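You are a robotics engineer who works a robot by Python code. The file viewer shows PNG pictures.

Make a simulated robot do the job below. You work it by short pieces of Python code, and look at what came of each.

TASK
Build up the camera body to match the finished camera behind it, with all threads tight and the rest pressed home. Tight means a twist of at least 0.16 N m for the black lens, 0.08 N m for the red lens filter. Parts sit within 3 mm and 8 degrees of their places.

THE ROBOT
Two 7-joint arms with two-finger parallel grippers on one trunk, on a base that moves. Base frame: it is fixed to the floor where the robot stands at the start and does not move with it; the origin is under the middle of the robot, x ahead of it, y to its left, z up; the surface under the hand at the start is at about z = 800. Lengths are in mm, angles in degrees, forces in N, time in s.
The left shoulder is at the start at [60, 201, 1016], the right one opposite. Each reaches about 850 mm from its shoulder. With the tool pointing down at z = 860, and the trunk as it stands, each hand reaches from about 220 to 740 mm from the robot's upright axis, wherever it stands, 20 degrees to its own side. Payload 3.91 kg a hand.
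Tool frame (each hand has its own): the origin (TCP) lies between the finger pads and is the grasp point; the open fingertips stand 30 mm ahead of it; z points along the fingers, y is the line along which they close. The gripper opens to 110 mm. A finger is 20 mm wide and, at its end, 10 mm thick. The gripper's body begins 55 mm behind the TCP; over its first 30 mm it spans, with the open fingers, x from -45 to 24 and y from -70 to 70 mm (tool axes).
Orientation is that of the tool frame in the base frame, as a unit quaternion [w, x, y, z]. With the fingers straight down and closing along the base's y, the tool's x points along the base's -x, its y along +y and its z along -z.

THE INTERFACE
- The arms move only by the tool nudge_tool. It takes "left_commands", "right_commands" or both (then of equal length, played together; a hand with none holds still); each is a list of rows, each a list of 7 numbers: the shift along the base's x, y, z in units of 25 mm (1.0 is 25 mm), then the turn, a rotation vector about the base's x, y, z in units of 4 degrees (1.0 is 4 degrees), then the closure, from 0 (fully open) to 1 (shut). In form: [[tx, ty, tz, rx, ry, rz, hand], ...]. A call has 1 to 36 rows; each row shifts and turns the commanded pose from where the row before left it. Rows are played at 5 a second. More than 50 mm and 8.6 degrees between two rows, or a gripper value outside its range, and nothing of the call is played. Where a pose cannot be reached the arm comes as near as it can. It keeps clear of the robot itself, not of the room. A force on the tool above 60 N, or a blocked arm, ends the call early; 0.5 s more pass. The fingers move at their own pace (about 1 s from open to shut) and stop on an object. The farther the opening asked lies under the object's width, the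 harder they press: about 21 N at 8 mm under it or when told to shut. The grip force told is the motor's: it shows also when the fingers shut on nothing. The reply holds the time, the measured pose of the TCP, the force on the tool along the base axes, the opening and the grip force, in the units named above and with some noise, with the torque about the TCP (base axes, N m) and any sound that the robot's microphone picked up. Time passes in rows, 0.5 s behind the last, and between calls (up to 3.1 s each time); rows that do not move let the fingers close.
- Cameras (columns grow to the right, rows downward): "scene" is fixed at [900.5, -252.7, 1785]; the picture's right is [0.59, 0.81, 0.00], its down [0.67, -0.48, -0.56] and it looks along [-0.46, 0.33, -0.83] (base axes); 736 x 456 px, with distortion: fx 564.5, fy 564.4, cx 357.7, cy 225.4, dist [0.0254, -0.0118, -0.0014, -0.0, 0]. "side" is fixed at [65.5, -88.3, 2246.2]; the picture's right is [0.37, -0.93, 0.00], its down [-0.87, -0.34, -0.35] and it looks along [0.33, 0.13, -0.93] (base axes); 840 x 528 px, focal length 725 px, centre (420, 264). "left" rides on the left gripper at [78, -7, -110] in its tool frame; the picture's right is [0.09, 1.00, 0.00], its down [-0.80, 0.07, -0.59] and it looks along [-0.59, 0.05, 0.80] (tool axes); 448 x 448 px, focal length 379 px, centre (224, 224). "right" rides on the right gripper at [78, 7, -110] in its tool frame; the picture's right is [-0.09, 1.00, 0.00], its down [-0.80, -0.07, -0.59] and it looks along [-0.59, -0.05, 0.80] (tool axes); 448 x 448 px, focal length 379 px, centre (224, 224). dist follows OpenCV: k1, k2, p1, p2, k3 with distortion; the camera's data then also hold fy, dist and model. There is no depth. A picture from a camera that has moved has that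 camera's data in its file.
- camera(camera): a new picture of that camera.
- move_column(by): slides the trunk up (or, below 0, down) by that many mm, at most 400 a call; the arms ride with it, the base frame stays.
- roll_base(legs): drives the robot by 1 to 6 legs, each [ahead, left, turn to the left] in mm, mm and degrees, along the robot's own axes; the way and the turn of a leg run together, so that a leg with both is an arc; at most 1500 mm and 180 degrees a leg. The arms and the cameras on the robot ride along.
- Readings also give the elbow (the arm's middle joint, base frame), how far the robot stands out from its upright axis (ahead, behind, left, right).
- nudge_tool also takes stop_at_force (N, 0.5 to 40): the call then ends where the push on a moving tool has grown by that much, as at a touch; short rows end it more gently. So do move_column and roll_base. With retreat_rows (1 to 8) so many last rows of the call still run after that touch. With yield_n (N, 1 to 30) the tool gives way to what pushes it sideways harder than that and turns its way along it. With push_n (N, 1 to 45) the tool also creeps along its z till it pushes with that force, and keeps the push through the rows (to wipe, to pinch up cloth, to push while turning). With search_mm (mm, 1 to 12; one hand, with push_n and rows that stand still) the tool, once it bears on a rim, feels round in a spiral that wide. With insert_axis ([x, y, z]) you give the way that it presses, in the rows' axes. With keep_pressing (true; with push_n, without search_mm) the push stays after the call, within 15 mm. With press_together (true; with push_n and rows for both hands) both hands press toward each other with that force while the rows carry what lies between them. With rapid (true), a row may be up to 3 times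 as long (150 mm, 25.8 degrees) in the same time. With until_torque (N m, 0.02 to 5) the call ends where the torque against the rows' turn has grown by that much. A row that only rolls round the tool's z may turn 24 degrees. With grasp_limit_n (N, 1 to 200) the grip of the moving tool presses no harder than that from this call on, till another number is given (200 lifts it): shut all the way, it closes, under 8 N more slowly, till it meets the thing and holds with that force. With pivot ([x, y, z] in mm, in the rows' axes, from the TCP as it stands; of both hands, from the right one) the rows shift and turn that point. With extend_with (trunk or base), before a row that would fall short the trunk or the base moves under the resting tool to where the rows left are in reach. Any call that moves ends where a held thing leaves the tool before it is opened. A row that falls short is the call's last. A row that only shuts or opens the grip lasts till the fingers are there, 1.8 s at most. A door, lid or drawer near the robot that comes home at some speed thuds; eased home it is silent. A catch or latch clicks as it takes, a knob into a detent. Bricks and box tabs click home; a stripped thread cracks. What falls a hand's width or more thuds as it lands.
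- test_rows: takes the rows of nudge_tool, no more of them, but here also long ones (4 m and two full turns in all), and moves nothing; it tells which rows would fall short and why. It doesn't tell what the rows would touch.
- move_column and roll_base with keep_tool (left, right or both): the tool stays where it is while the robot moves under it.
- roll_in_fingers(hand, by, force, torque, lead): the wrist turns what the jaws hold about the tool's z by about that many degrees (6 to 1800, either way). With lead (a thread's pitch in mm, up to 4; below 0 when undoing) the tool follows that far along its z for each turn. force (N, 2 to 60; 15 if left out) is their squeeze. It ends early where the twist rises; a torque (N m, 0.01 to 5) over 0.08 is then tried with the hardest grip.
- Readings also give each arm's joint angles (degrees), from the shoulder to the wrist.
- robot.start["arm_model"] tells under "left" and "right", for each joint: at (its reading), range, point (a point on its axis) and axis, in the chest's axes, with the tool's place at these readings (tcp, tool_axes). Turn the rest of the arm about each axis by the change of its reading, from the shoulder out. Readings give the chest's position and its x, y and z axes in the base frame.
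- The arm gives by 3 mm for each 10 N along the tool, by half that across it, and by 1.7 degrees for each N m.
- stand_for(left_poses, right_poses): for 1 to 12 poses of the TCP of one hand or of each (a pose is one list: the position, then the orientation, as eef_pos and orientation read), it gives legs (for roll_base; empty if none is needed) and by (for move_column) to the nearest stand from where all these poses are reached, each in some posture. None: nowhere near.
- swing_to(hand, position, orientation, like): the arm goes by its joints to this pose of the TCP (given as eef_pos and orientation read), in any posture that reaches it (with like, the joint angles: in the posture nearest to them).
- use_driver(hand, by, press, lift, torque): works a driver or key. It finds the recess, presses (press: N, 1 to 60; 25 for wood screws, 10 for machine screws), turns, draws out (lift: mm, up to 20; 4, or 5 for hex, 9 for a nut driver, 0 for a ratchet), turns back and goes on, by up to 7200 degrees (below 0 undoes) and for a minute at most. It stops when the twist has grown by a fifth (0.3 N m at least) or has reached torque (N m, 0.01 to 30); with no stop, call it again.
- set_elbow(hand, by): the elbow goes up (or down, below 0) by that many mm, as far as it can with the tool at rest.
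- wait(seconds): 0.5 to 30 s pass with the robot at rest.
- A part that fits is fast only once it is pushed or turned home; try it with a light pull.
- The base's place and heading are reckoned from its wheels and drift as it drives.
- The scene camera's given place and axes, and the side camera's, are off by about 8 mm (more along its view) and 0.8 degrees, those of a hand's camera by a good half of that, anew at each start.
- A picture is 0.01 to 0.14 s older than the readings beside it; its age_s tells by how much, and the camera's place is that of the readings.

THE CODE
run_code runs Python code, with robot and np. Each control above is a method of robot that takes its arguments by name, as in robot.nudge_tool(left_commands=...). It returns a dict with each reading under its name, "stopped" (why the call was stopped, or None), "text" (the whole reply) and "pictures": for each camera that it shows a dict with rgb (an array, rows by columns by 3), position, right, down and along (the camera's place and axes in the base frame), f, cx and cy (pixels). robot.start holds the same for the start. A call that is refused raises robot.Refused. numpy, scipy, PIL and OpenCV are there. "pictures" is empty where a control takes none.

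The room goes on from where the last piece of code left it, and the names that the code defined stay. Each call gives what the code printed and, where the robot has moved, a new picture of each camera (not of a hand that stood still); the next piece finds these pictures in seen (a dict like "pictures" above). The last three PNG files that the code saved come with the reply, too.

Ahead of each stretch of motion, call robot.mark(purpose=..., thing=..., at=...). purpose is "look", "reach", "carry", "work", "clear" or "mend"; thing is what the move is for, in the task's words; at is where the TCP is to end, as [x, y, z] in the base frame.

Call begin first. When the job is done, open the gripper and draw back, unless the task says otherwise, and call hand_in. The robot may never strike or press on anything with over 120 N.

Request:
begin()

```text
The code runs in /workdir/runs/start0.
t: 0.0
left_eef_pos: [361.7, 382.0, 1042.8]
left_orientation: [-0.001, 0.0, 1.0, 0.0]
left_ft_force: [-0.9, 0.1, 0.3]
left_ft_torque: [-0.03, 0.01, -0.01]
left_gripper_width: 110.1
left_grasp_force: 0.1
left_joint angles: [13.8, 0.9, -2.6, 99.8, -20.0, 74.3, -11.8]
left_elbow: [67.4, 318.7, 1332.0]
right_eef_pos: [376.5, 31.2, 1106.1]
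right_orientation: [0.0, 0.0, 1.0, 0.0]
right_ft_force: [0.6, 0.4, 0.2]
right_ft_torque: [-0.03, -0.04, 0.01]
right_gripper_width: 110.0
right_grasp_force: 0.1
right_joint angles: [-33.3, 27.9, 17.7, 82.3, -20.9, 87.1, 54.3]
right_elbow: [193.1, -220.9, 1325.9]
trunk travel left (down, up): [-460.0, 130.0]
robot x, y, heading: [1.3, -0.8, 0.4]
stands out: [428.0, 287.0, 451.0, 297.0]
chest position: [1.7, 0.9, 1016.4]
chest axes: [[1.0, 0.0, -0.0013], [0.0, 1.0, -0.0008], [0.0013, 0.0008, 1.0]]
at 0 s; pictures: scene, right, left, side
```

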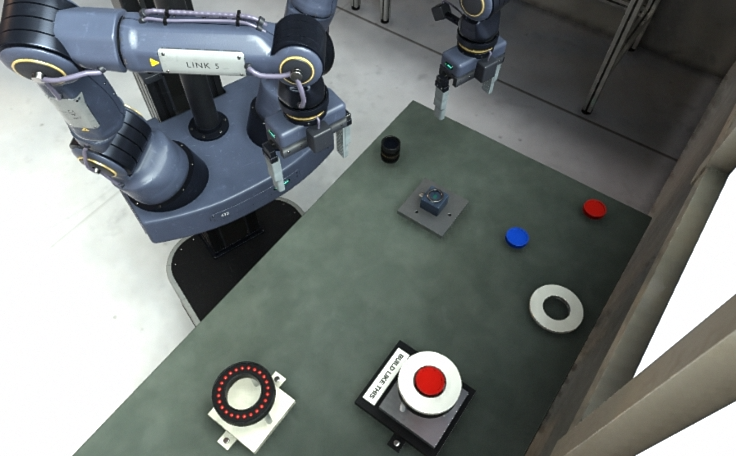

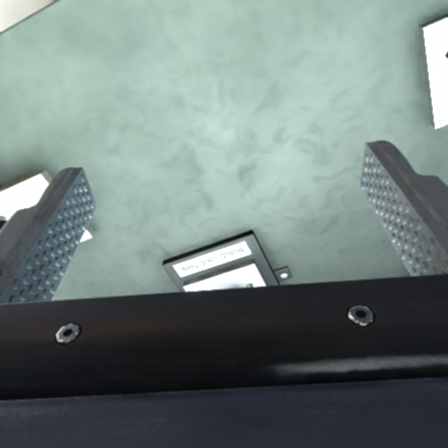

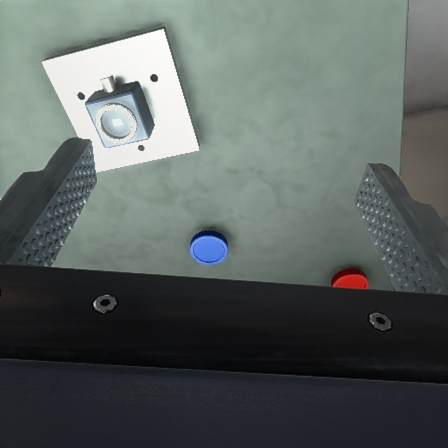

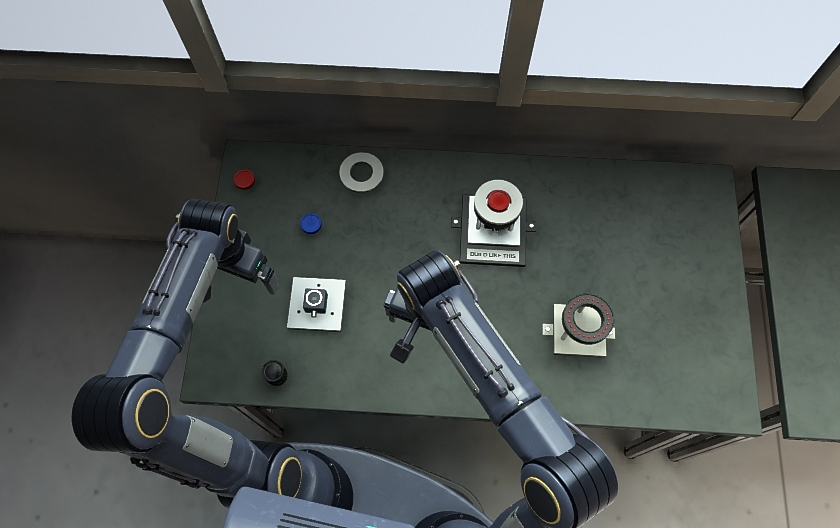

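```python
from PIL import Image
import cv2, json
S=robot.start
print(S.keys())
for k,p in S['pictures'].items():
    print(k,{a:(np.round(b,4).tolist() if a!='rgb' and not isinstance(b,(str,dict)) else (None if a=='rgb' else b)) for a,b in p.items()})
print(S['arm_model'])
def crop(p,box,s,name):
    im=Image.fromarray(p['rgb'] if isinstance(p,dict) else p).crop(box); im=im.resize((im.width*s,im.height*s),Image.BICUBIC); im.save(name); return im
P=S['pictures']
crop(P['scene'],(340,320,490,456),7,'a.png')
crop(P['scene'],(190,340,320,456),7,'b.png')
crop(P['side'],(440,165,630,370),5,'c.png')
```

```text
dict_keys(['stopped', 'text', 't', 'left_eef_pos', 'left_orientation', 'left_ft_force', 'left_ft_torque', 'left_gripper_width', 'left_grasp_force', 'left_joint angles', 'left_elbow', 'right_eef_pos', 'right_orientation', 'right_ft_force', 'right_ft_torque', 'right_gripper_width', 'right_grasp_force', 'right_joint angles', 'right_elbow', 'trunk travel left (down, up)', 'robot x, y, heading', 'stands out', 'chest position', 'chest axes', 'pictures', 'arm_model'])
scene {'position': [900.5, -252.7, 1785.0], 'right': [0.5852, 0.8109, 0.0], 'down': [0.6696, -0.4832, -0.5641], 'along': [-0.4574, 0.3301, -0.8257], 'f': 564.5, 'cx': 357.7, 'cy': 225.4, 'fy': 564.4, 'dist': [0.0254, -0.0118, -0.0014, -0.0, 0.0], 'model': 'radial', 'age_s': 0.075, 'rgb': None}
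right {'position': [298.4, 38.7, 1215.6], 'right': [0.0882, 0.9961, 0.0012], 'down': [0.8004, -0.0716, 0.5951], 'along': [0.5929, -0.0515, -0.8036], 'f': 378.7, 'cx': 224.0, 'cy': 224.0, 'age_s': 0.093, 'rgb': None}
left {'position': [281.8, 373.6, 1152.2], 'right': [-0.088, 0.9961, 0.0002], 'down': [0.8019, 0.0708, 0.5932], 'along': [0.5909, 0.0524, -0.805], 'f': 378.7, 'cx': 224.0, 'cy': 224.0, 'age_s': 0.085, 'rgb': None}
side {'position': [65.5, -88.3, 2246.2], 'right': [0.3688, -0.9295, 0.0], 'down': [-0.869, -0.3448, -0.3548], 'along': [0.3298, 0.1308, -0.9349], 'f': 725.3, 'cx': 420.0, 'cy': 264.0, 'age_s': 0.091, 'rgb': None}
{'left': {'at': [13.81, 0.93, -2.64, 99.83, -19.98, 74.26, -11.81], 'range': [[-129.0, 129.0], [-84.0, 118.0], [-147.0, 147.0], [2.0, 152.0], [-164.0, 164.0], [-115.0, 115.0], [-172.0, 172.0]], 'point': [[58.8, 145.5, -150.8], [58.6, 200.6, 0.5], [60.1, 235.6, 95.6], [63.6, 317.4, 317.6], [157.7, 337.1, 290.7], [357.6, 379.1, 233.5], [357.7, 379.2, 163.5]], 'axis': [[-0.0013, 0.3421, 0.9397], [-0.2383, 0.9125, -0.3325], [-0.0146, -0.3457, -0.9382], [-0.2827, 0.9015, -0.3278], [-0.9425, -0.1976, 0.2694], [-0.2048, 0.9788, 0.0013], [-0.0016, -0.0016, 1.0]], 'slides': [False, False, False, False, False, False, False], 'tcp': [358.0, 379.4, 28.5], 'tool_axes': [[-1.0, -0.0001, -0.0016], [-0.0001, 1.0, 0.0017], [0.0016, 0.0016, -1.0]]}, 'right': {'at': [-33.31, 27.91, 17.68, 82.34, -20.91, 87.09, 54.26], 'range': [[-129.0, 129.0], [-84.0, 118.0], [-147.0, 147.0], [2.0, 152.0], [-164.0, 164.0], [-115.0, 115.0], [-172.0, 172.0]], 'point': [[58.8, -146.9, -151.0], [58.6, -202.3, 0.1], [98.2, -208.6, 93.3], [190.4, -223.3, 310.7], [248.8, -142.4, 305.9], [372.7, 29.5, 295.7], [372.9, 29.6, 225.7]], 'axis': [[0.0013, 0.3437, -0.9391], [-0.5496, 0.7848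, 0.2865], [0.39, -0.0623, 0.9187], [-0.7481, 0.5604, 0.3555], [0.5842, 0.8102, -0.0479], [-0.8112, 0.5848, -0.001], [0.0025, 0.0017, -1.0]], 'slides': [False, False, False, False, False, False, False], 'tcp': [373.2, 29.8, 90.7], 'tool_axes': [[-1.0, 0.0008, -0.0025], [0.0008, 1.0, 0.0017], [0.0025, 0.0017, -1.0]]}}
at 0 s; pictures: a.png, b.png, c.png
```

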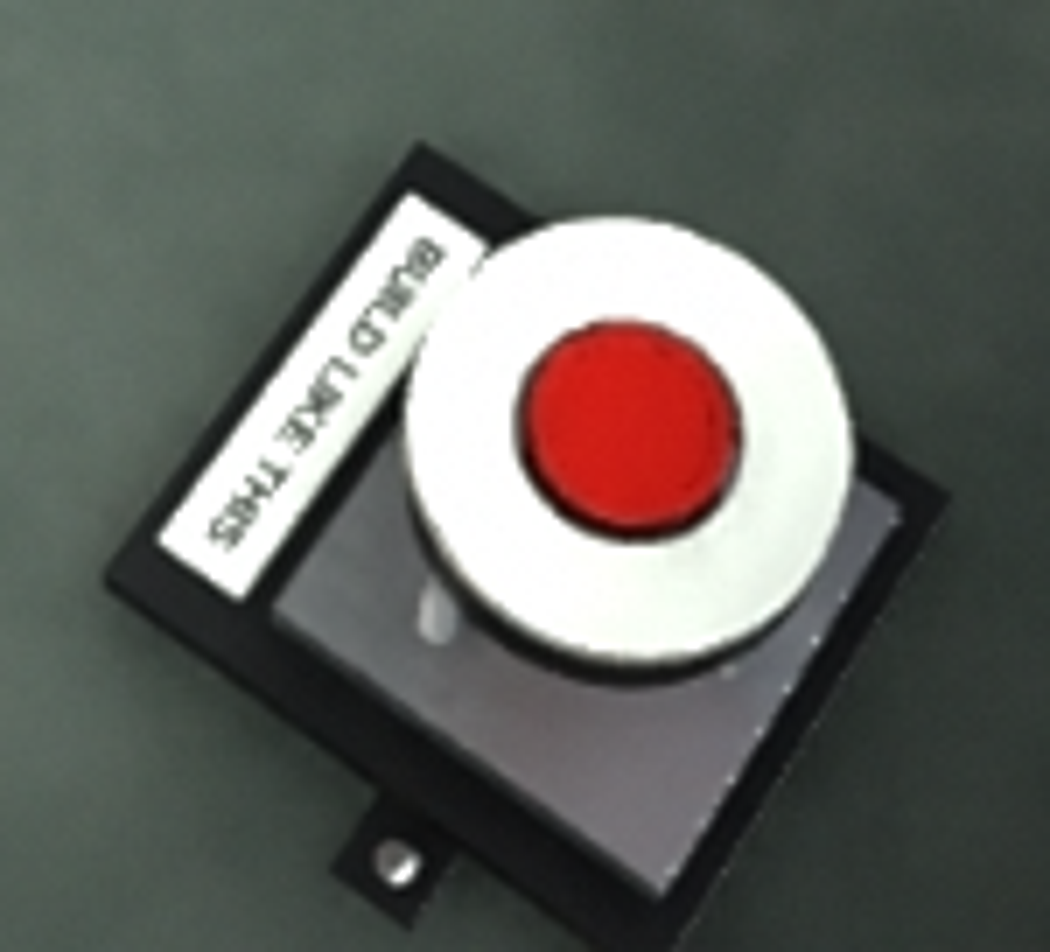

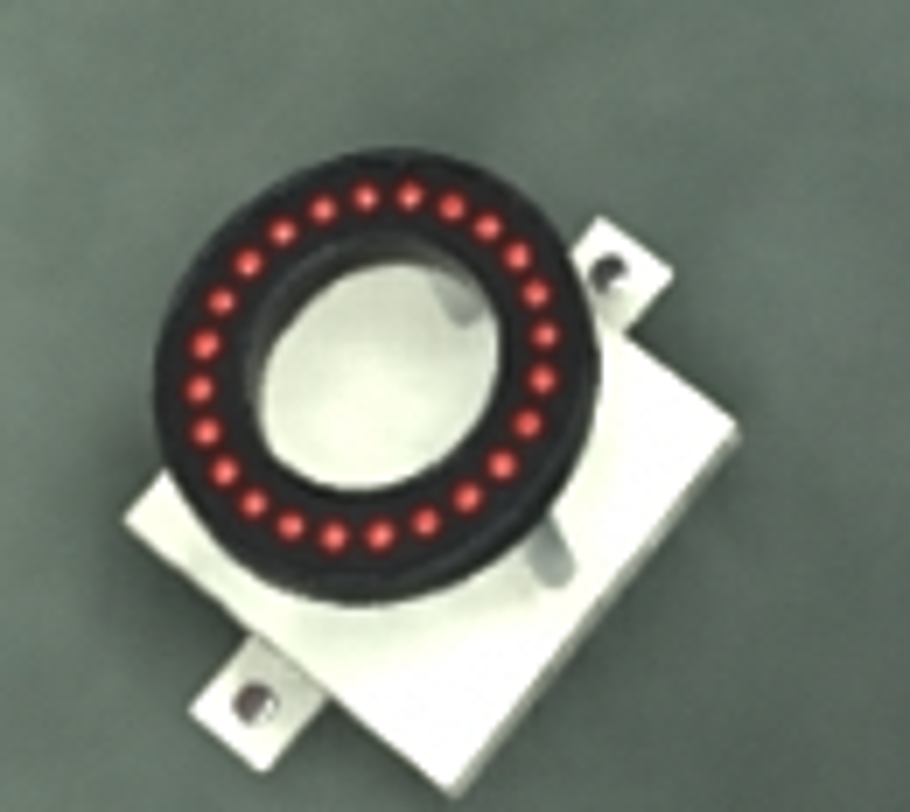

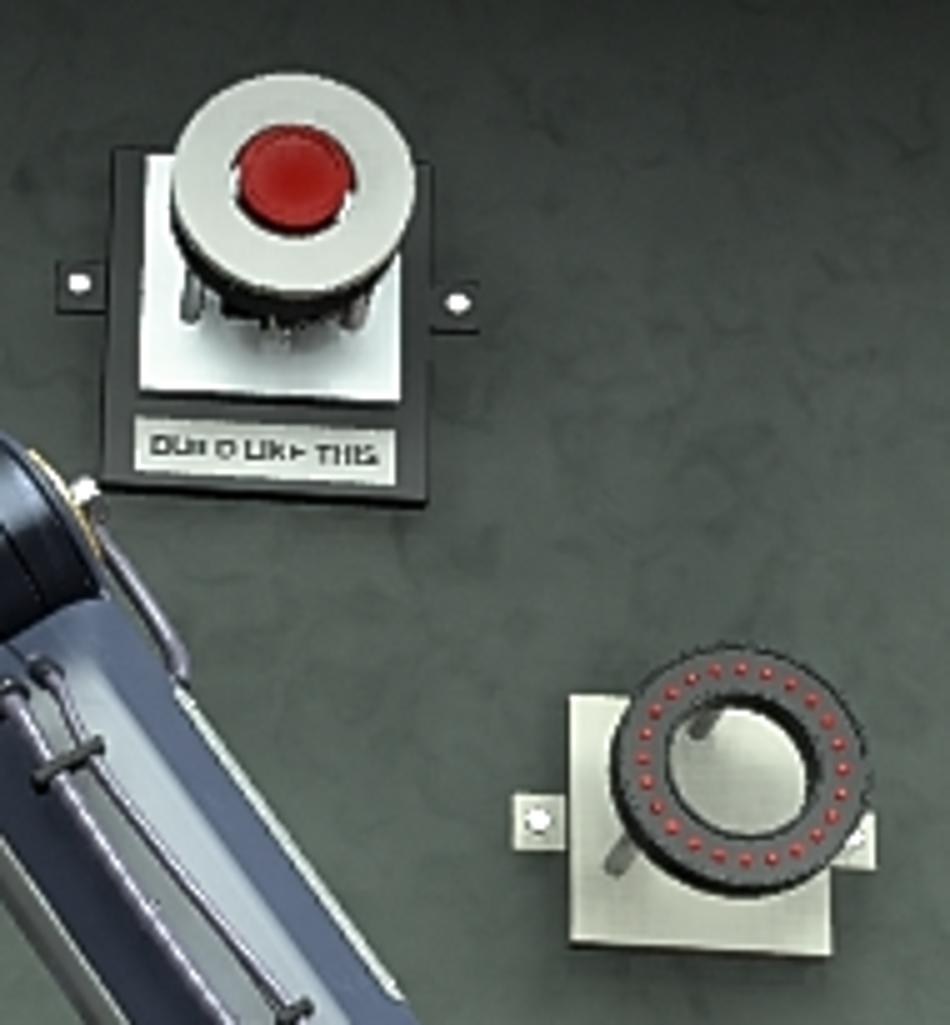

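```python
def avg(cam,n=8):
    ps=[robot.camera(camera=cam)['pictures'][cam] for i in range(n)]
    p=dict(ps[-1]); p['rgb']=np.clip(np.mean([q['rgb'].astype(float) for q in ps],0),0,255).round().astype(np.uint8)
    for k in ['position','right','down','along']:
        p[k]=np.mean([q[k] for q in ps],0)
    return p
P0={c:avg(c,6) for c in ['scene','side','left','right']}
crop(P0['scene'],(365,120,625,345),5,'a.png')
crop(P0['side'],(220,140,400,400),5,'b.png')
crop(P0['left'],(30,15,210,185),6,'c.png')
r=robot.camera(camera='left'); print(r['text'])
```

```text
taken
at 0 s; pictures: a.png, b.png, c.png
```

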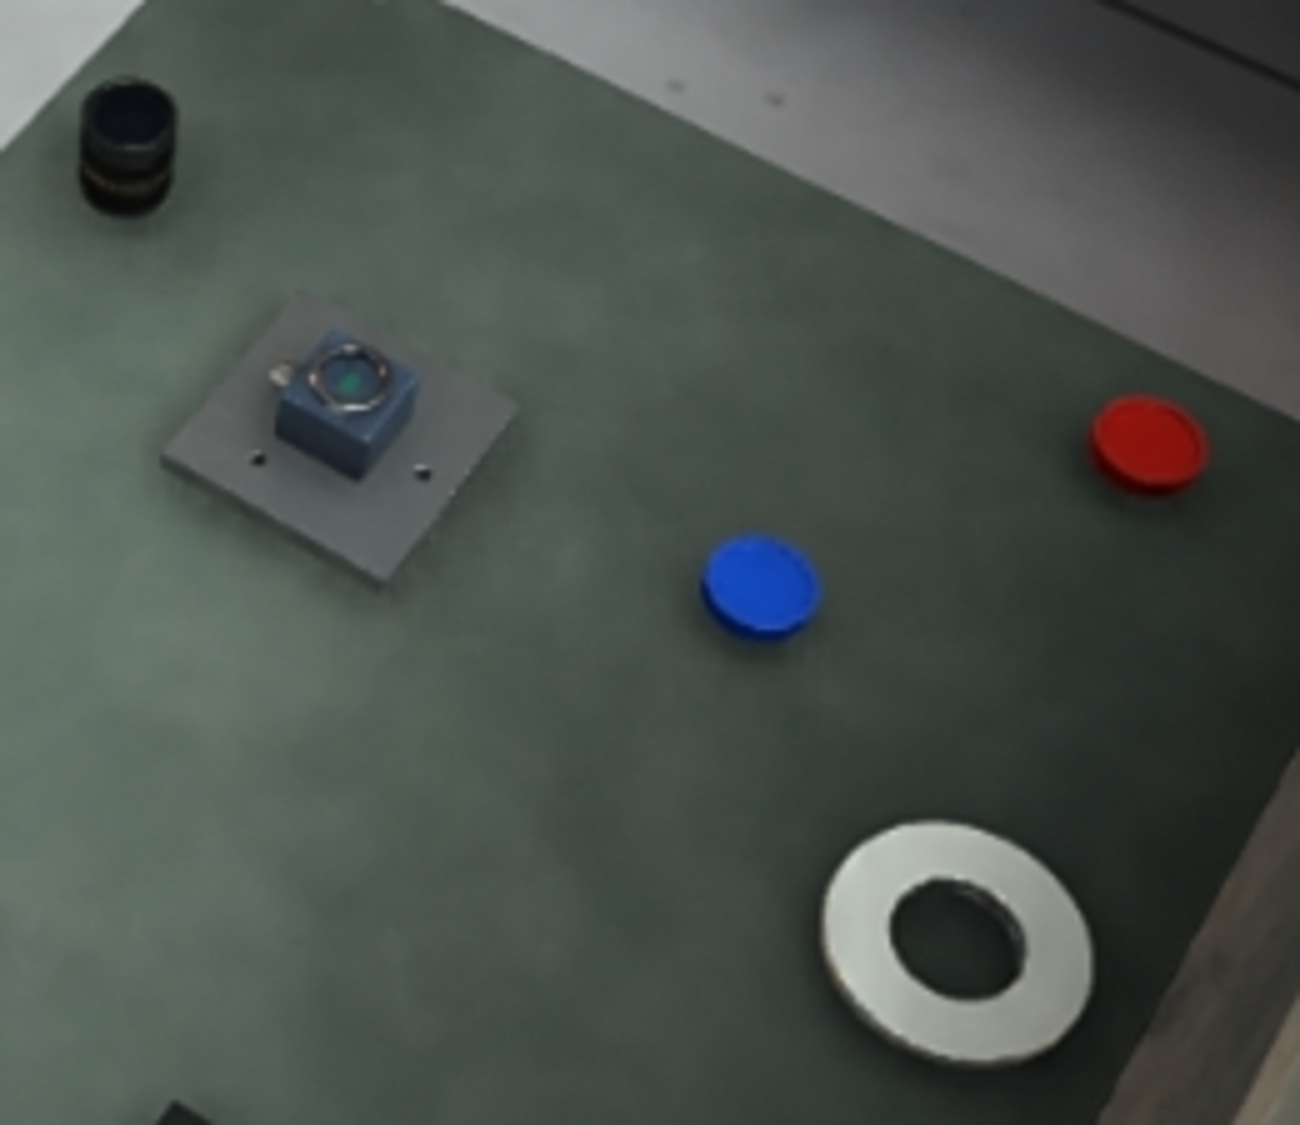

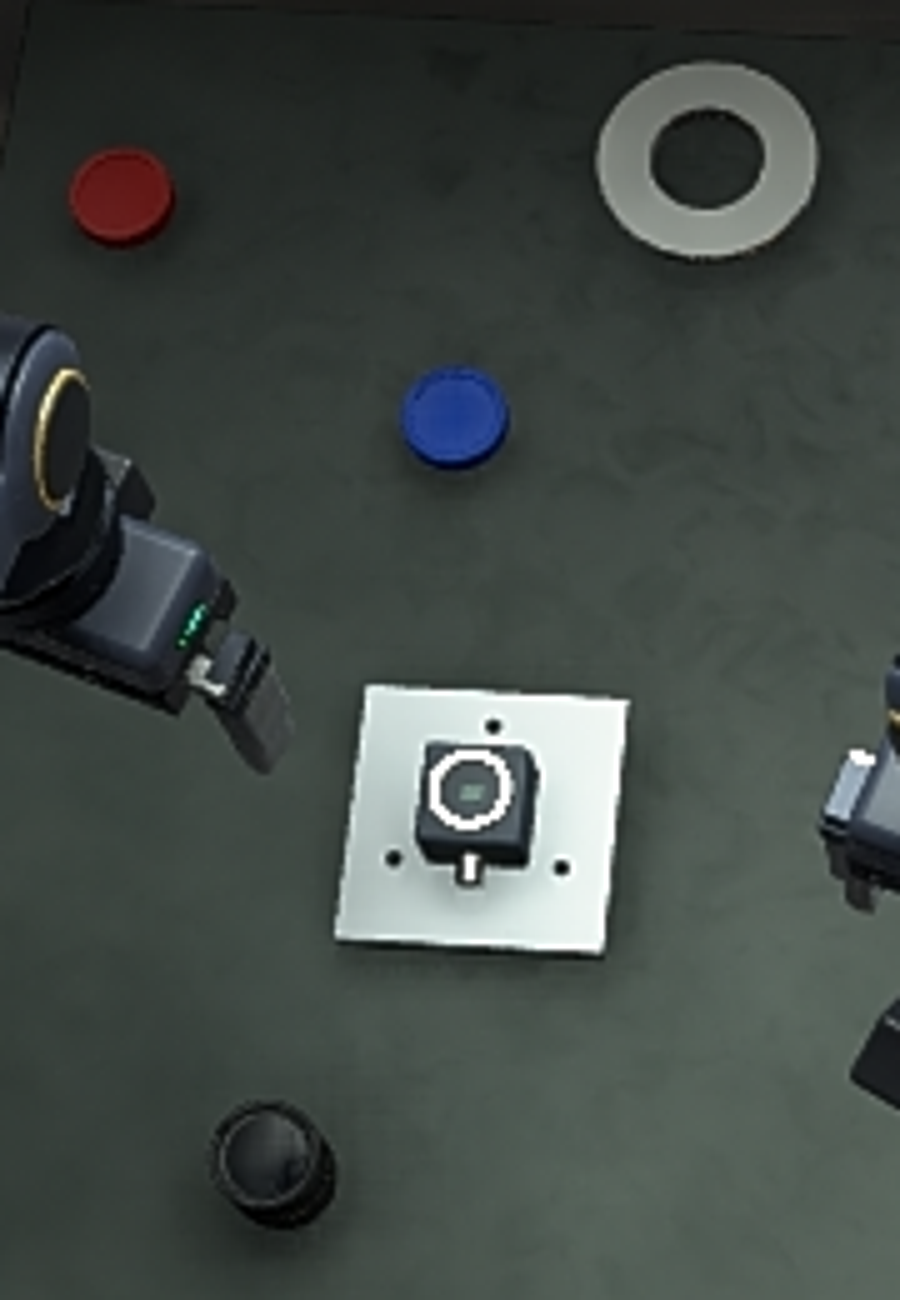

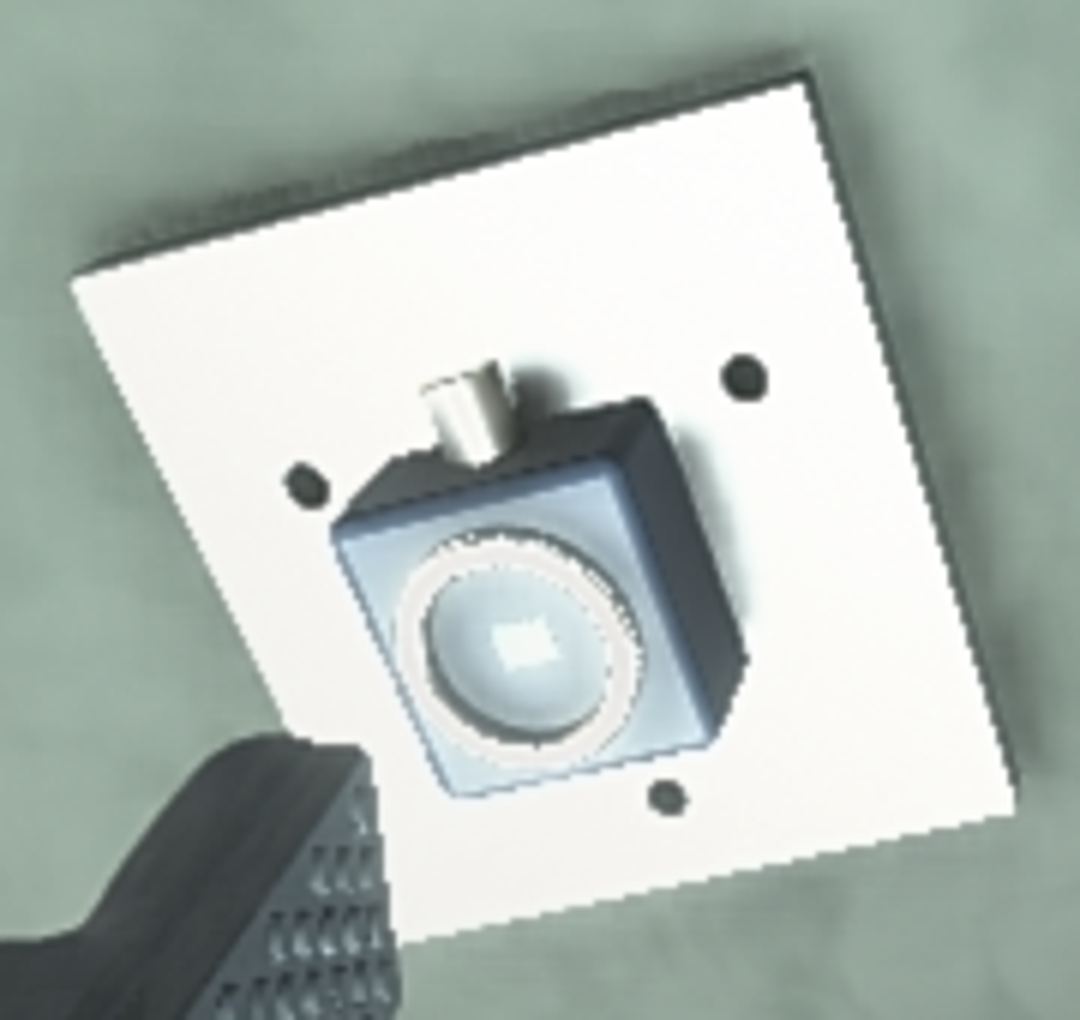

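```python
from scipy.spatial.transform import Rotation as R
from scipy.optimize import least_squares
np.set_printoptions(precision=2,suppress=True,linewidth=150)
def K(p): return np.array([[p['f'],0,p['cx']],[0,p.get('fy',p['f']),p['cy']],[0,0,1.]])
def Rm(p): return np.array([p['right'],p['down'],p['along']],float)
# pixel coords: continuous, edge-based (pixel i covers i..i+1)
def ray(p,uv):
    uv=np.array(uv,float).reshape(-1,1,2)
    n=cv2.undistortPoints(uv,K(p),np.array(p.get('dist',[0,0,0,0,0]),float)).reshape(-1,2)
    d=np.c_[n,np.ones(len(n))]@Rm(p)
    return d/np.linalg.norm(d,axis=1)[:,None]
def proj(p,X):
    X=np.array(X,float).reshape(-1,3)
    c=(X-np.array(p['position']))@Rm(p).T
    uv,_=cv2.projectPoints(c,np.zeros(3),np.zeros(3),K(p),np.array(p.get('dist',[0,0,0,0,0]),float))
    return uv.reshape(-1,2)
def onz(p,uv,z):
    d=ray(p,uv); o=np.array(p['position']); return (o+d*((z-o[2])/d[:,2])[:,None]).squeeze()
def tri(*obs):
    A=np.zeros((3,3));b=np.zeros(3)
    for p,uv in obs:
        d=ray(p,uv)[0];M=np.eye(3)-np.outer(d,d);A+=M;b+=M@np.array(p['position'])
    X=np.linalg.solve(A,b)
    return X,[ (proj(p,X)[0]-uv).round(1).tolist() for p,uv in obs]
sc=lambda x,y:(365+x/5,120+y/5)
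sd=lambda x,y:(220+x/5,140+y/5)
lf=lambda x,y:(30+x/6,15+y/6)
A,B,L,Rr=P0['scene'],P0['side'],P0['left'],P0['right']
pts={
'c_nearR':[(A,sc(161,457)),(B,sd(604,953)),(L,lf(70,281))],
'c_nearL':[(A,sc(303,290)),(B,sd(335,938)),(L,lf(803,80))],
'c_farL':[(A,sc(520,405)),(B,sd(366,686)),(L,lf(1016,812))],
'c_farR':[(A,sc(384,580)),(B,sd(629,701))],
'hR':[(A,sc(257,458)),(B,sd(561,867)),(L,lf(307,486))],
'hF':[(A,sc(422,471)),(B,sd(493,726)),(L,lf(667,797))],
'hL':[(B,sd(393,858)),(L,lf(744,378))],
'mount':[(A,sc(350,376)),(B,sd(470,789)),(L,lf(517,653))],
'blue':[(A,sc(761,583)),(B,sd(455,414)),(L,(208.5,248.5))],
'red':[(A,sc(1149,440)),(B,sd(121,194))],
'diff':[(A,sc(958,939)),(B,sd(707,158))],
'lens':[(A,sc(129,113)),(B,sd(266,1155))],
}
for k,v in pts.items(): print(k,*tri(*v), tri(*v[:2])[0], onz(v[-1][0],v[-1][1],808))
```

```text
c_nearR [378.27 220.5  804.29] [[-2.9, 2.2], [-4.3, -1.8], [-3.0, 1.2]] [379.69 216.97 811.9 ] [376.01 224.91 808.  ]
c_nearL [343.18 326.56 805.97] [[-3.2, 2.0], [-4.6, -2.0], [-3.2, 2.4]] [345.26 322.41 812.88] [340.81 329.49 808.  ]
c_farL [448.12 360.94 807.57] [[-3.1, 2.1], [-4.3, -2.3], [-2.9, 1.0]] [449.19 356.54 814.31] [446.59 363.78 808.  ]
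c_farR [483.42 251.13 814.41] [[-3.9, 1.5], [-2.8, -2.9]] [483.42 251.13 814.41] [481.42 244.53 808.  ]
hR [404.44 251.57 807.51] [[-2.9, 2.3], [-4.4, -1.7], [-3.1, 1.5]] [405.95 247.41 815.95] [402.65 254.75 808.  ]
hF [450.66 303.6  807.87] [[-3.0, 2.3], [-4.4, -1.9], [-3.0, 1.3]] [451.86 298.93 816.25] [448.94 306.68 808.  ]
hL [389.31 315.97 777.84] [[0.1, -0.2], [-0.1, -0.4]] [389.31 315.97 777.84] [381.03 320.65 808.  ]
mount [412.78 290.78 844.02] [[-2.9, 2.2], [-4.3, -1.8], [-3.1, 1.5]] [414.15 286.66 851.5 ] [426.3  284.16 808.  ]
blue [574.99 378.39 807.96] [[-3.4, 2.5], [-4.3, -1.8], [-2.2, 1.8]] [575.72 372.76 817.72] [572.01 380.88 808.  ]
red [619.01 554.75 817.88] [[-4.5, 1.6], [-2.4, -3.5]] [619.01 554.75 817.88] [616.95 550.27 808.  ]
diff [732.45 322.02 812.16] [[-4.3, 1.4], [-2.2, -3.0]] [732.45 322.02 812.16] [729.41 315.54 808.  ]
lens [247.79 297.87 856.53] [[-3.9, 1.5], [-3.3, -3.3]] [247.79 297.87 856.53] [250.45 302.21 808.  ]
at 0 s; pictures: none, as the robot has not moved
```

```python
def crop2(p,box,s,name,gamma=1.0):
    a=p['rgb'] if isinstance(p,dict) else p
    a=(255*(a/255.)**gamma).astype(np.uint8)
    im=Image.fromarray(a).crop(box); im=im.resize((int(im.width*s),int(im.height*s)),Image.BICUBIC); im.save(name); return im
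a1=lambda x,y:(340+x/7,320+y/7); b1=lambda x,y:(190+x/7,340+y/7); c1=lambda x,y:(440+x/5,165+y/5)
pts2={'m_diff':[(A,a1(629,436)),(B,c1(294,181))],
'm_red':[(A,a1(629,423)),(B,c1(294,177))],
'm_tabR':[(A,a1(397,862)),(B,c1(457,302))],
'm_nearR':[(A,a1(103,577)),(B,c1(427,499))],
'm_nearL':[(A,a1(418,140)),(B,c1(102,484))],
'm_labR':[(A,a1(156,541)),(B,c1(395,486))],
'm_labL':[(A,a1(411,192)),(B,c1(135,470))],
'm_plR':[(A,a1(270,611)),(B,c1(400,401))],
'm_legR':[(A,a1(437,630)),(B,c1(352,320))],
'ring':[(A,b1(373,366)),(B,c1(743,765))],
'r_tabL':[(A,b1(610,272)),(B,c1(539,820))],
'r_nearR':[(A,b1(123,518)),(B,c1(831,955))],
'r_legF':[(A,b1(556,572)),(B,c1(699,730))],
'r_legL':[(A,b1(466,309)),(B,c1(615,866))],
}
for k,v in pts2.items(): print(k,*tri(*v))
crop2(A,(0,0,736,456),2,'a.png',0.7)
crop2(B,(0,0,840,528),2,'b.png',0.7)
crop2(A,(370,125,412,175),20,'c.png',0.5)
```

```text
m_diff [724.18   6.01 914.09] [[-4.1, 1.5], [-2.5, -2.2]]
m_red [723.06   6.2  919.77] [[-4.1, 1.5], [-2.4, -2.2]]
m_tabR [748.96 -71.57 804.46] [[-3.9, 1.6], [-2.5, -2.0]]
m_nearR [654.99 -89.25 809.32] [[-3.5, 1.5], [-2.4, -1.8]]
m_nearL [610.77  42.15 811.66] [[-4.0, 1.5], [-2.7, -2.4]]
m_labR [655.5  -74.2  810.16] [[-3.8, 1.6], [-2.6, -2.0]]
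m_labL [621.36  31.31 813.04] [[-4.1, 1.6], [-2.8, -2.4]]
m_plR [688.17 -63.9  821.83] [[-3.8, 1.5], [-2.5, -2.0]]
m_legR [715.6  -33.49 822.75] [[-3.4, 1.4], [-2.2, -1.8]]
ring [ 559.88 -237.95  894.46] [[-3.9, 1.7], [-2.9, -1.6]]
r_tabL [ 539.58 -176.42  804.82] [[-3.9, 1.6], [-3.0, -1.9]]
r_nearR [ 525.91 -303.31  813.01] [[-3.9, 1.7], [-3.0, -1.5]]
r_legF [ 597.91 -225.52  812.15] [[-4.0, 1.8], [-3.0, -1.8]]
r_legL [ 529.66 -210.84  812.89] [[-3.9, 1.6], [-3.0, -1.8]]
at 0 s; pictures: a.png, b.png, c.png
```

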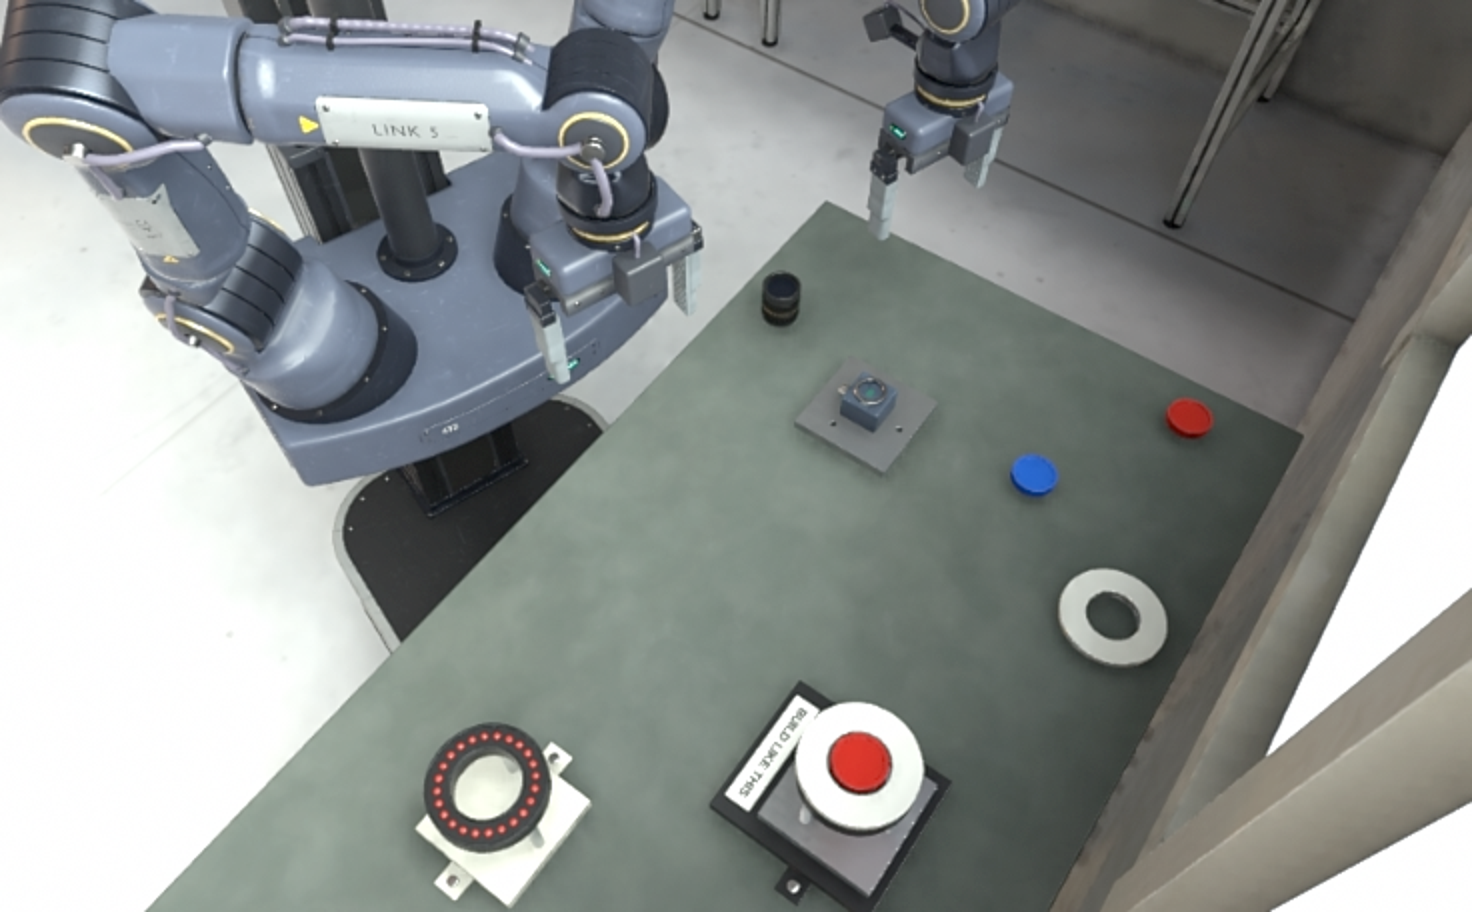

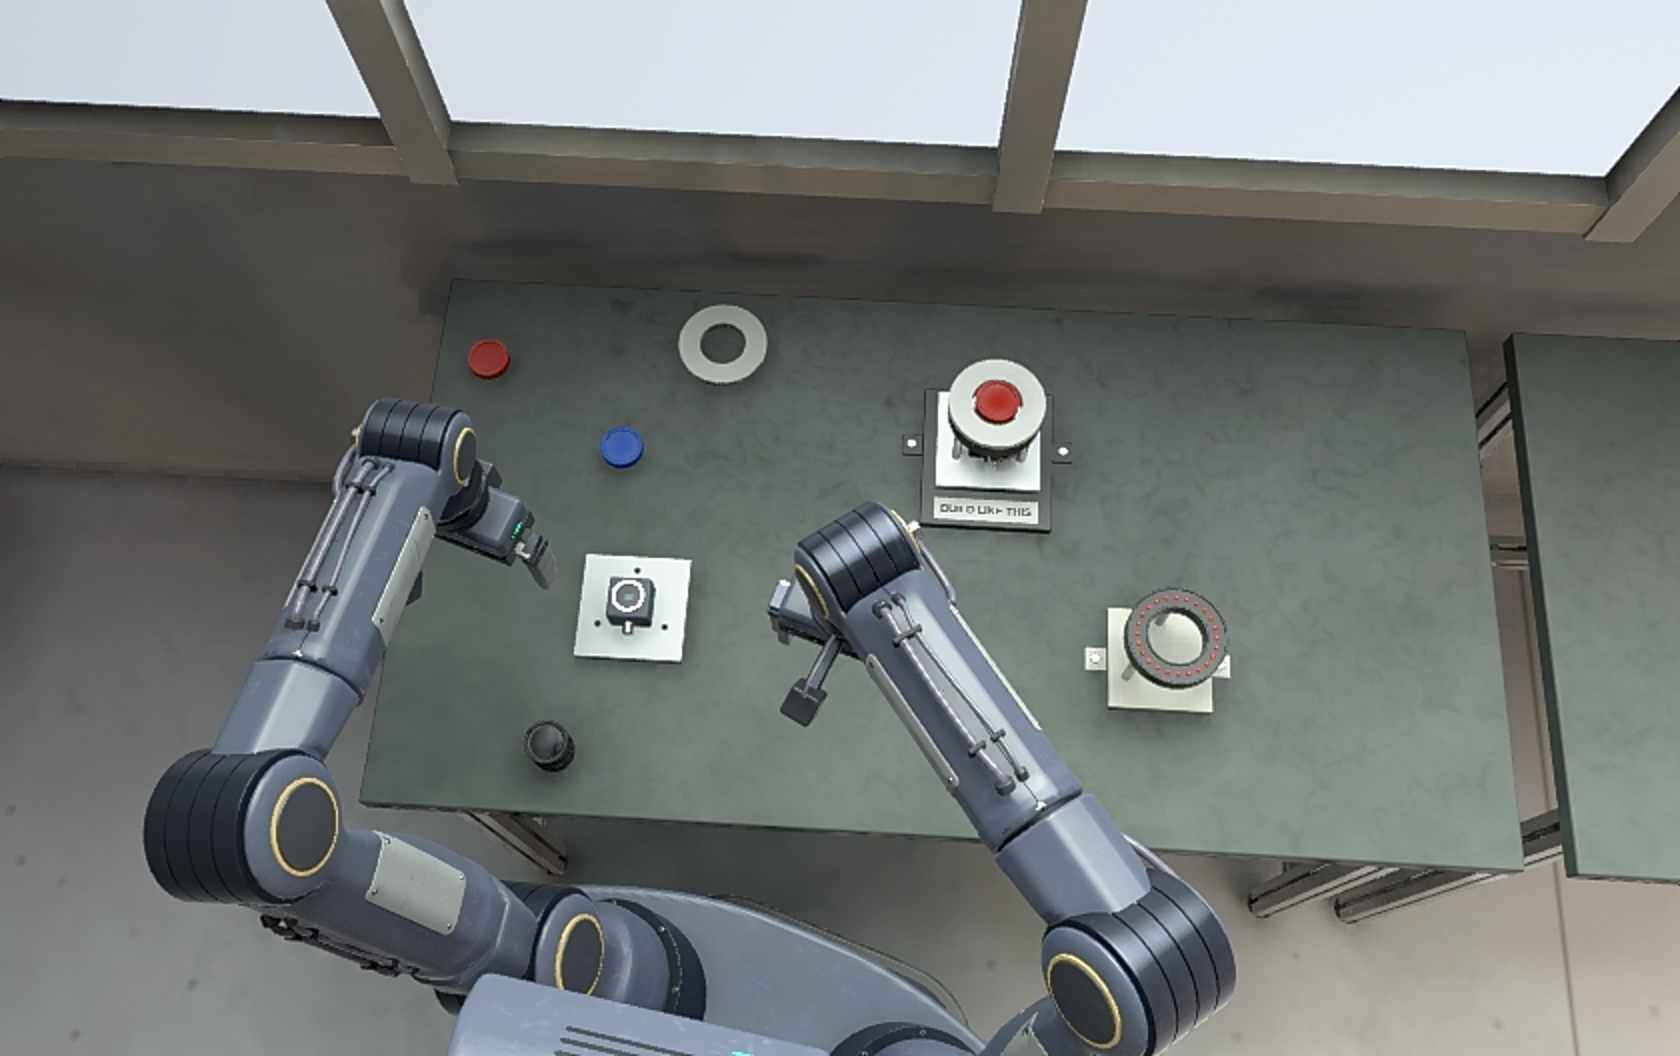

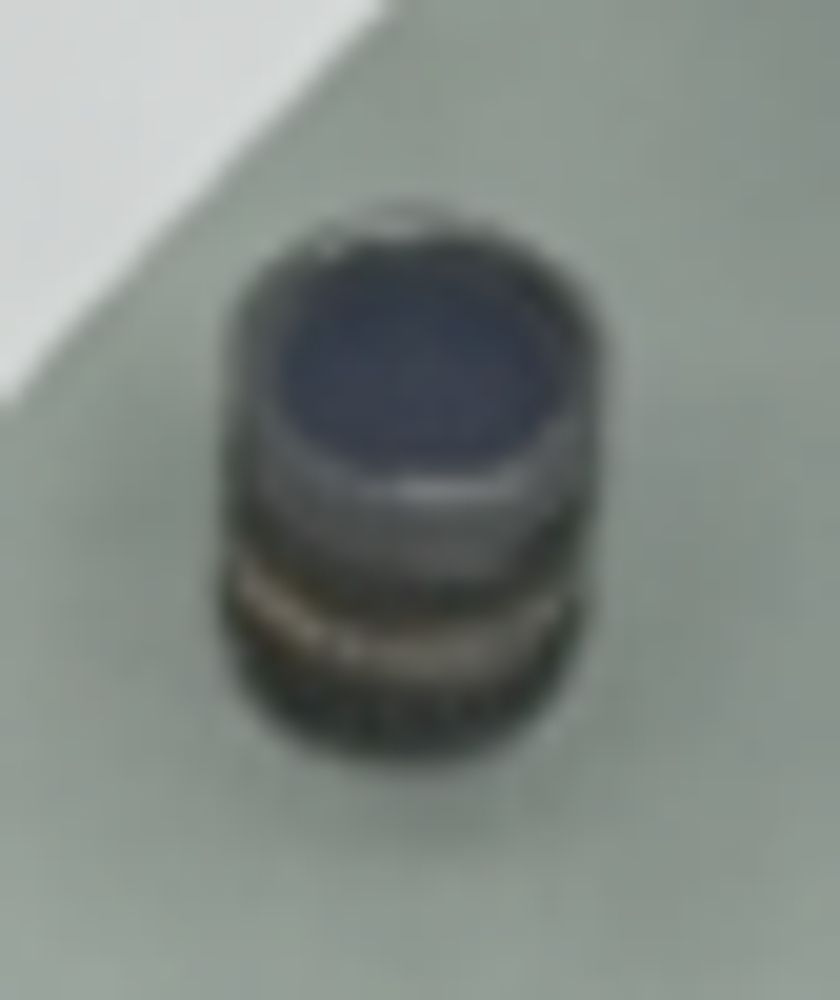

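```python
for i in range(4):
    r=robot.camera(camera='left'); p=r['pictures']['left']; print([k for k in r.keys()][:6],p['position'],p['along'],p['right'])
crop2(L,(0,120,130,280),6,'a.png',0.7); crop2(L,(330,140,448,300),6,'b.png',0.7)
def rows_to(d,rot,n,h): 
    return [[*(np.array(d)/25/n),*(np.array(rot)/4/n),h] for i in range(n)]
p0=np.array(S['left_eef_pos'])
for tgt,yaw in [((248,300,850),0),((248,300,850),45),((248,300,850),90),((248,300,850),-30),((413,291,890),160),((619,557,832),30),((732,324,832),18)]:
    r=robot.test_rows(left_commands=rows_to(np.array(tgt)-p0,(0,0,yaw),20,0))
    print(tgt,yaw,r['text'])
print(onz(B,[(180,402),(761,434),(733,165),(226,140)],800))
print(onz(A,[(413,101),(651,217)],800))
```

```text
['stopped', 'text', 'taken', 'pictures'] [ 281.8  373.6 1152.2] [ 0.59  0.05 -0.81] [-0.09  1.    0.  ]
['stopped', 'text', 'taken', 'pictures'] [ 281.8  373.6 1152.2] [ 0.59  0.05 -0.81] [-0.09  1.    0.  ]
['stopped', 'text', 'taken', 'pictures'] [ 281.8  373.6 1152.2] [ 0.59  0.05 -0.81] [-0.09  1.    0.  ]
['stopped', 'text', 'taken', 'pictures'] [ 281.8  373.6 1152.2] [ 0.59  0.05 -0.81] [-0.09  1.    0.  ]
(248, 300, 850) 0 every row is in reach
(248, 300, 850) 45 every row is in reach
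(248, 300, 850) 90 every row is in reach
(248, 300, 850) -30 every row is in reach
(413, 291, 890) 160 every row is in reach
(619, 557, 832) 30 left hand would fall short: row 20 (row 20: joint 4 at its end (1 is at the shoulder); short by 14.0 mm and 1.0 degrees; no clear posture reaches the last pose from here; it does with the base 100.0 mm ahead and 0.0 to the left; it does with the tool turned by [29.0, -8.0, 0.0] degrees about the base axes; with extend_with the robot looks for a place from which the rows are in reach)
(732, 324, 832) 18 left hand would fall short: row 19, 20 (row 19: joint 4 at its end (1 is at the shoulder); short by 18.0 mm and 1.0 degrees; no clear posture reaches the last pose from here; it does with the base 100.0 mm ahead and 0.0 to the left; it does with the tool turned by [9.0, -29.0, 0.0] degrees about the base axes; with extend_with the robot looks for a place from which the rows are in reach)
[[ 126.71  449.5   800.  ]
 [ 490.97 -638.08  800.  ]
 [1056.69 -452.53  800.  ]
 [ 693.65  636.86  800.  ]]
[[132.03 471.13 800.  ]
 [701.94 657.99 800.  ]]
at 0 s; pictures: scene, side, a.png, b.png
```

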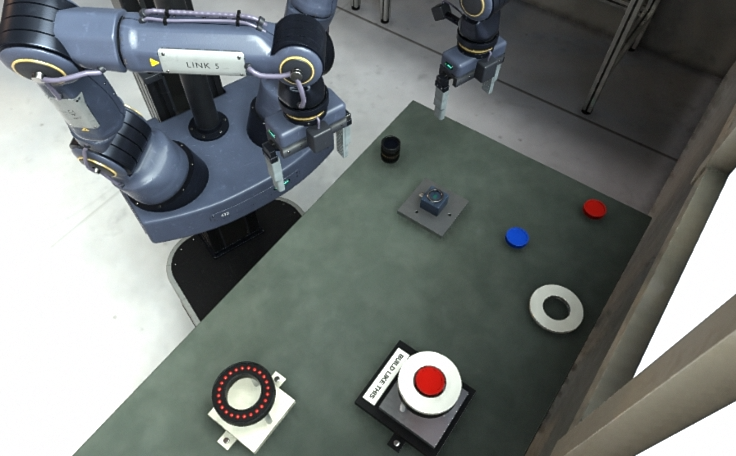

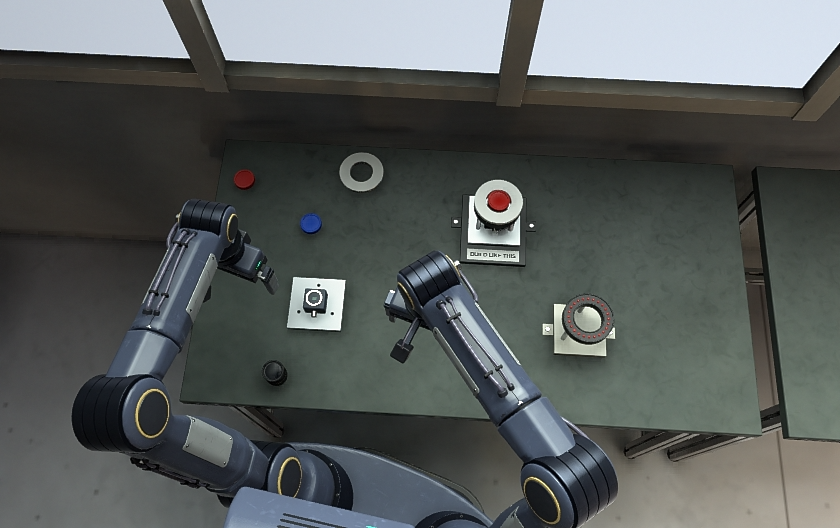

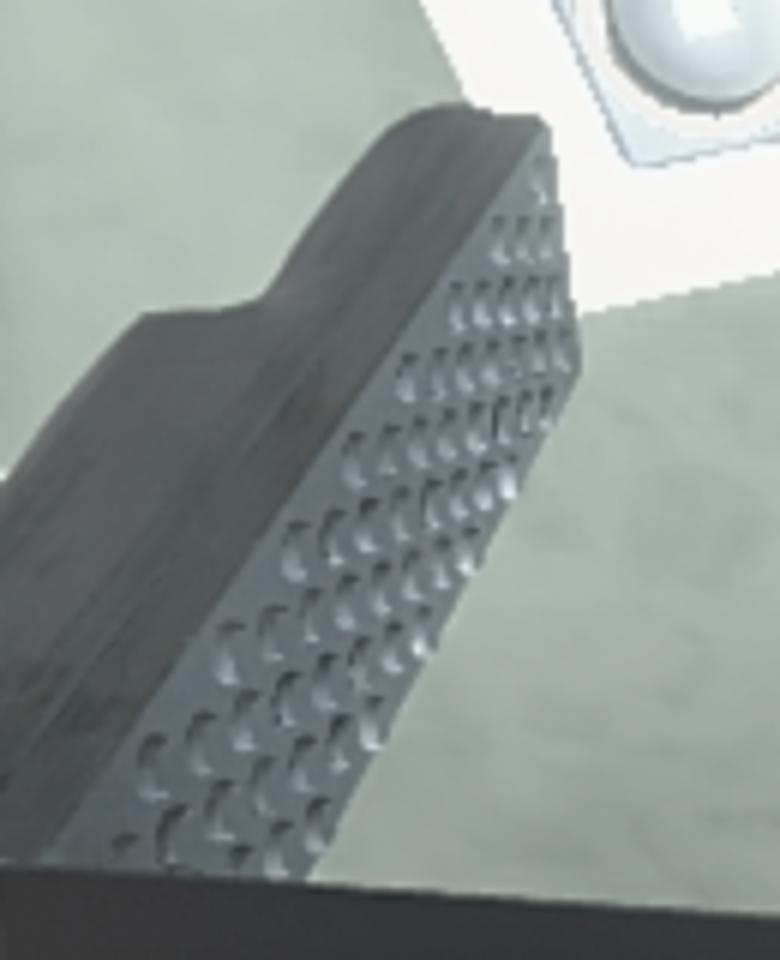

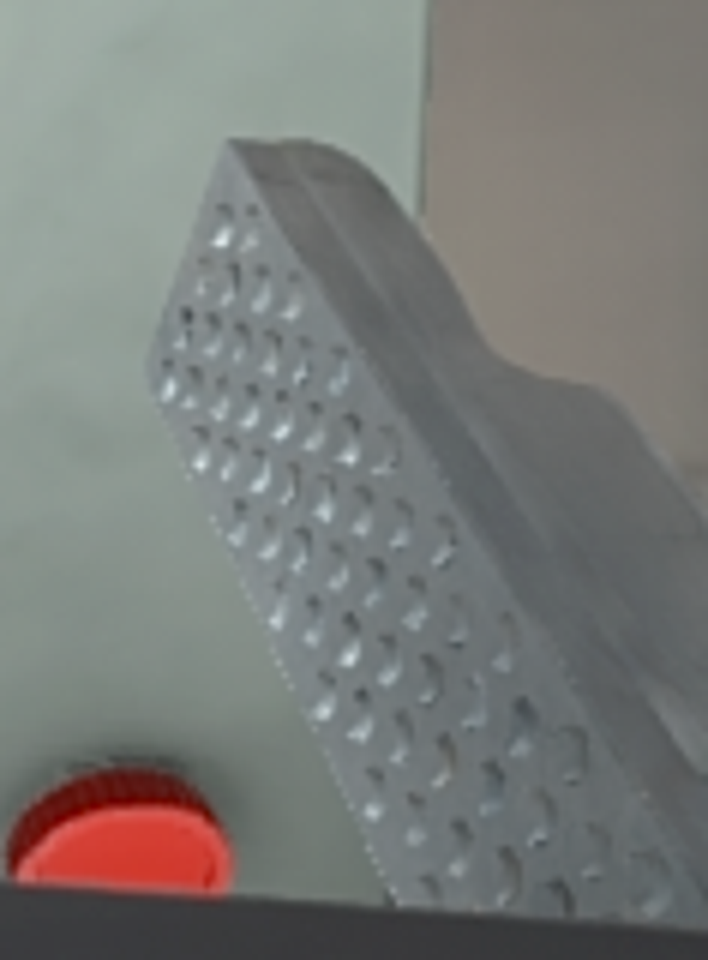

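```python
def q2R(q): return R.from_quat([q[1],q[2],q[3],q[0]]).as_matrix()
def R2q(M): x,y,z,w=R.from_matrix(M).as_quat(); return [w,x,y,z]
D0=np.diag([-1.,1,-1])
def orth(M): u,s,v=np.linalg.svd(M); return u@v
print(Rm(L)@D0, Rm(Rr)@D0)
np.set_printoptions(precision=4)
mL=Rm(L)@D0; mR=Rm(Rr)@D0
mir=np.diag([-1.,1,1])@mR@np.diag([1.,-1,1])
print(mL,mir)
CN={'left':(orth((mL+mir)/2),np.array([78.,-7,-110]))}
CN['right']=(np.diag([-1.,1,1])@CN['left'][0]@np.diag([1.,-1,1]),np.array([78.,7,-110]))
np.set_printoptions(precision=2)
tips=np.array([[10,-55,30],[-10,-55,30],[10,55,30],[-10,55,30.]])
for h in CN:
    M,t=CN[h]; p=dict(position=t,right=M[0],down=M[1],along=M[2],f=378.7,cx=224,cy=224)
    print(h,proj(p,tips),proj(p,[0,0,0]))
print((549/6,120+122/6),(582/6,120+368/6),(330+229/6,140+138/6),(330+145/6,140+378/6))
crop2(Rr,(0,140,130,300),6,'a.png',0.7); crop2(Rr,(330,120,448,280),6,'b.png',0.7)
crop2(Rr,(150,215,310,305),7,'c.png',0.8)
```

```text
[[ 0.09  1.   -0.  ]
 [-0.8   0.07 -0.59]
 [-0.59  0.05  0.81]] [[-0.09  1.   -0.  ]
 [-0.8  -0.07 -0.6 ]
 [-0.59 -0.05  0.8 ]]
[[ 0.088   0.9961 -0.0002]
 [-0.8019  0.0708 -0.5932]
 [-0.5909  0.0524  0.805 ]] [[ 0.0882  0.9961  0.0012]
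 [-0.8004  0.0716 -0.5951]
 [-0.5929  0.0515  0.8036]]
left [[ 88.67 143.1 ]
 [ 94.43 186.41]
 [359.48 165.06]
 [345.96 205.35]] [[224.44 217.35]]
right [[ 88.52 165.06]
 [102.04 205.35]
 [359.33 143.1 ]
 [353.57 186.41]] [[223.56 217.35]]
(91.5, 140.33333333333334) (97.0, 181.33333333333334) (368.1666666666667, 163.0) (354.1666666666667, 203.0)
at 0 s; pictures: a.png, b.png, c.png
```

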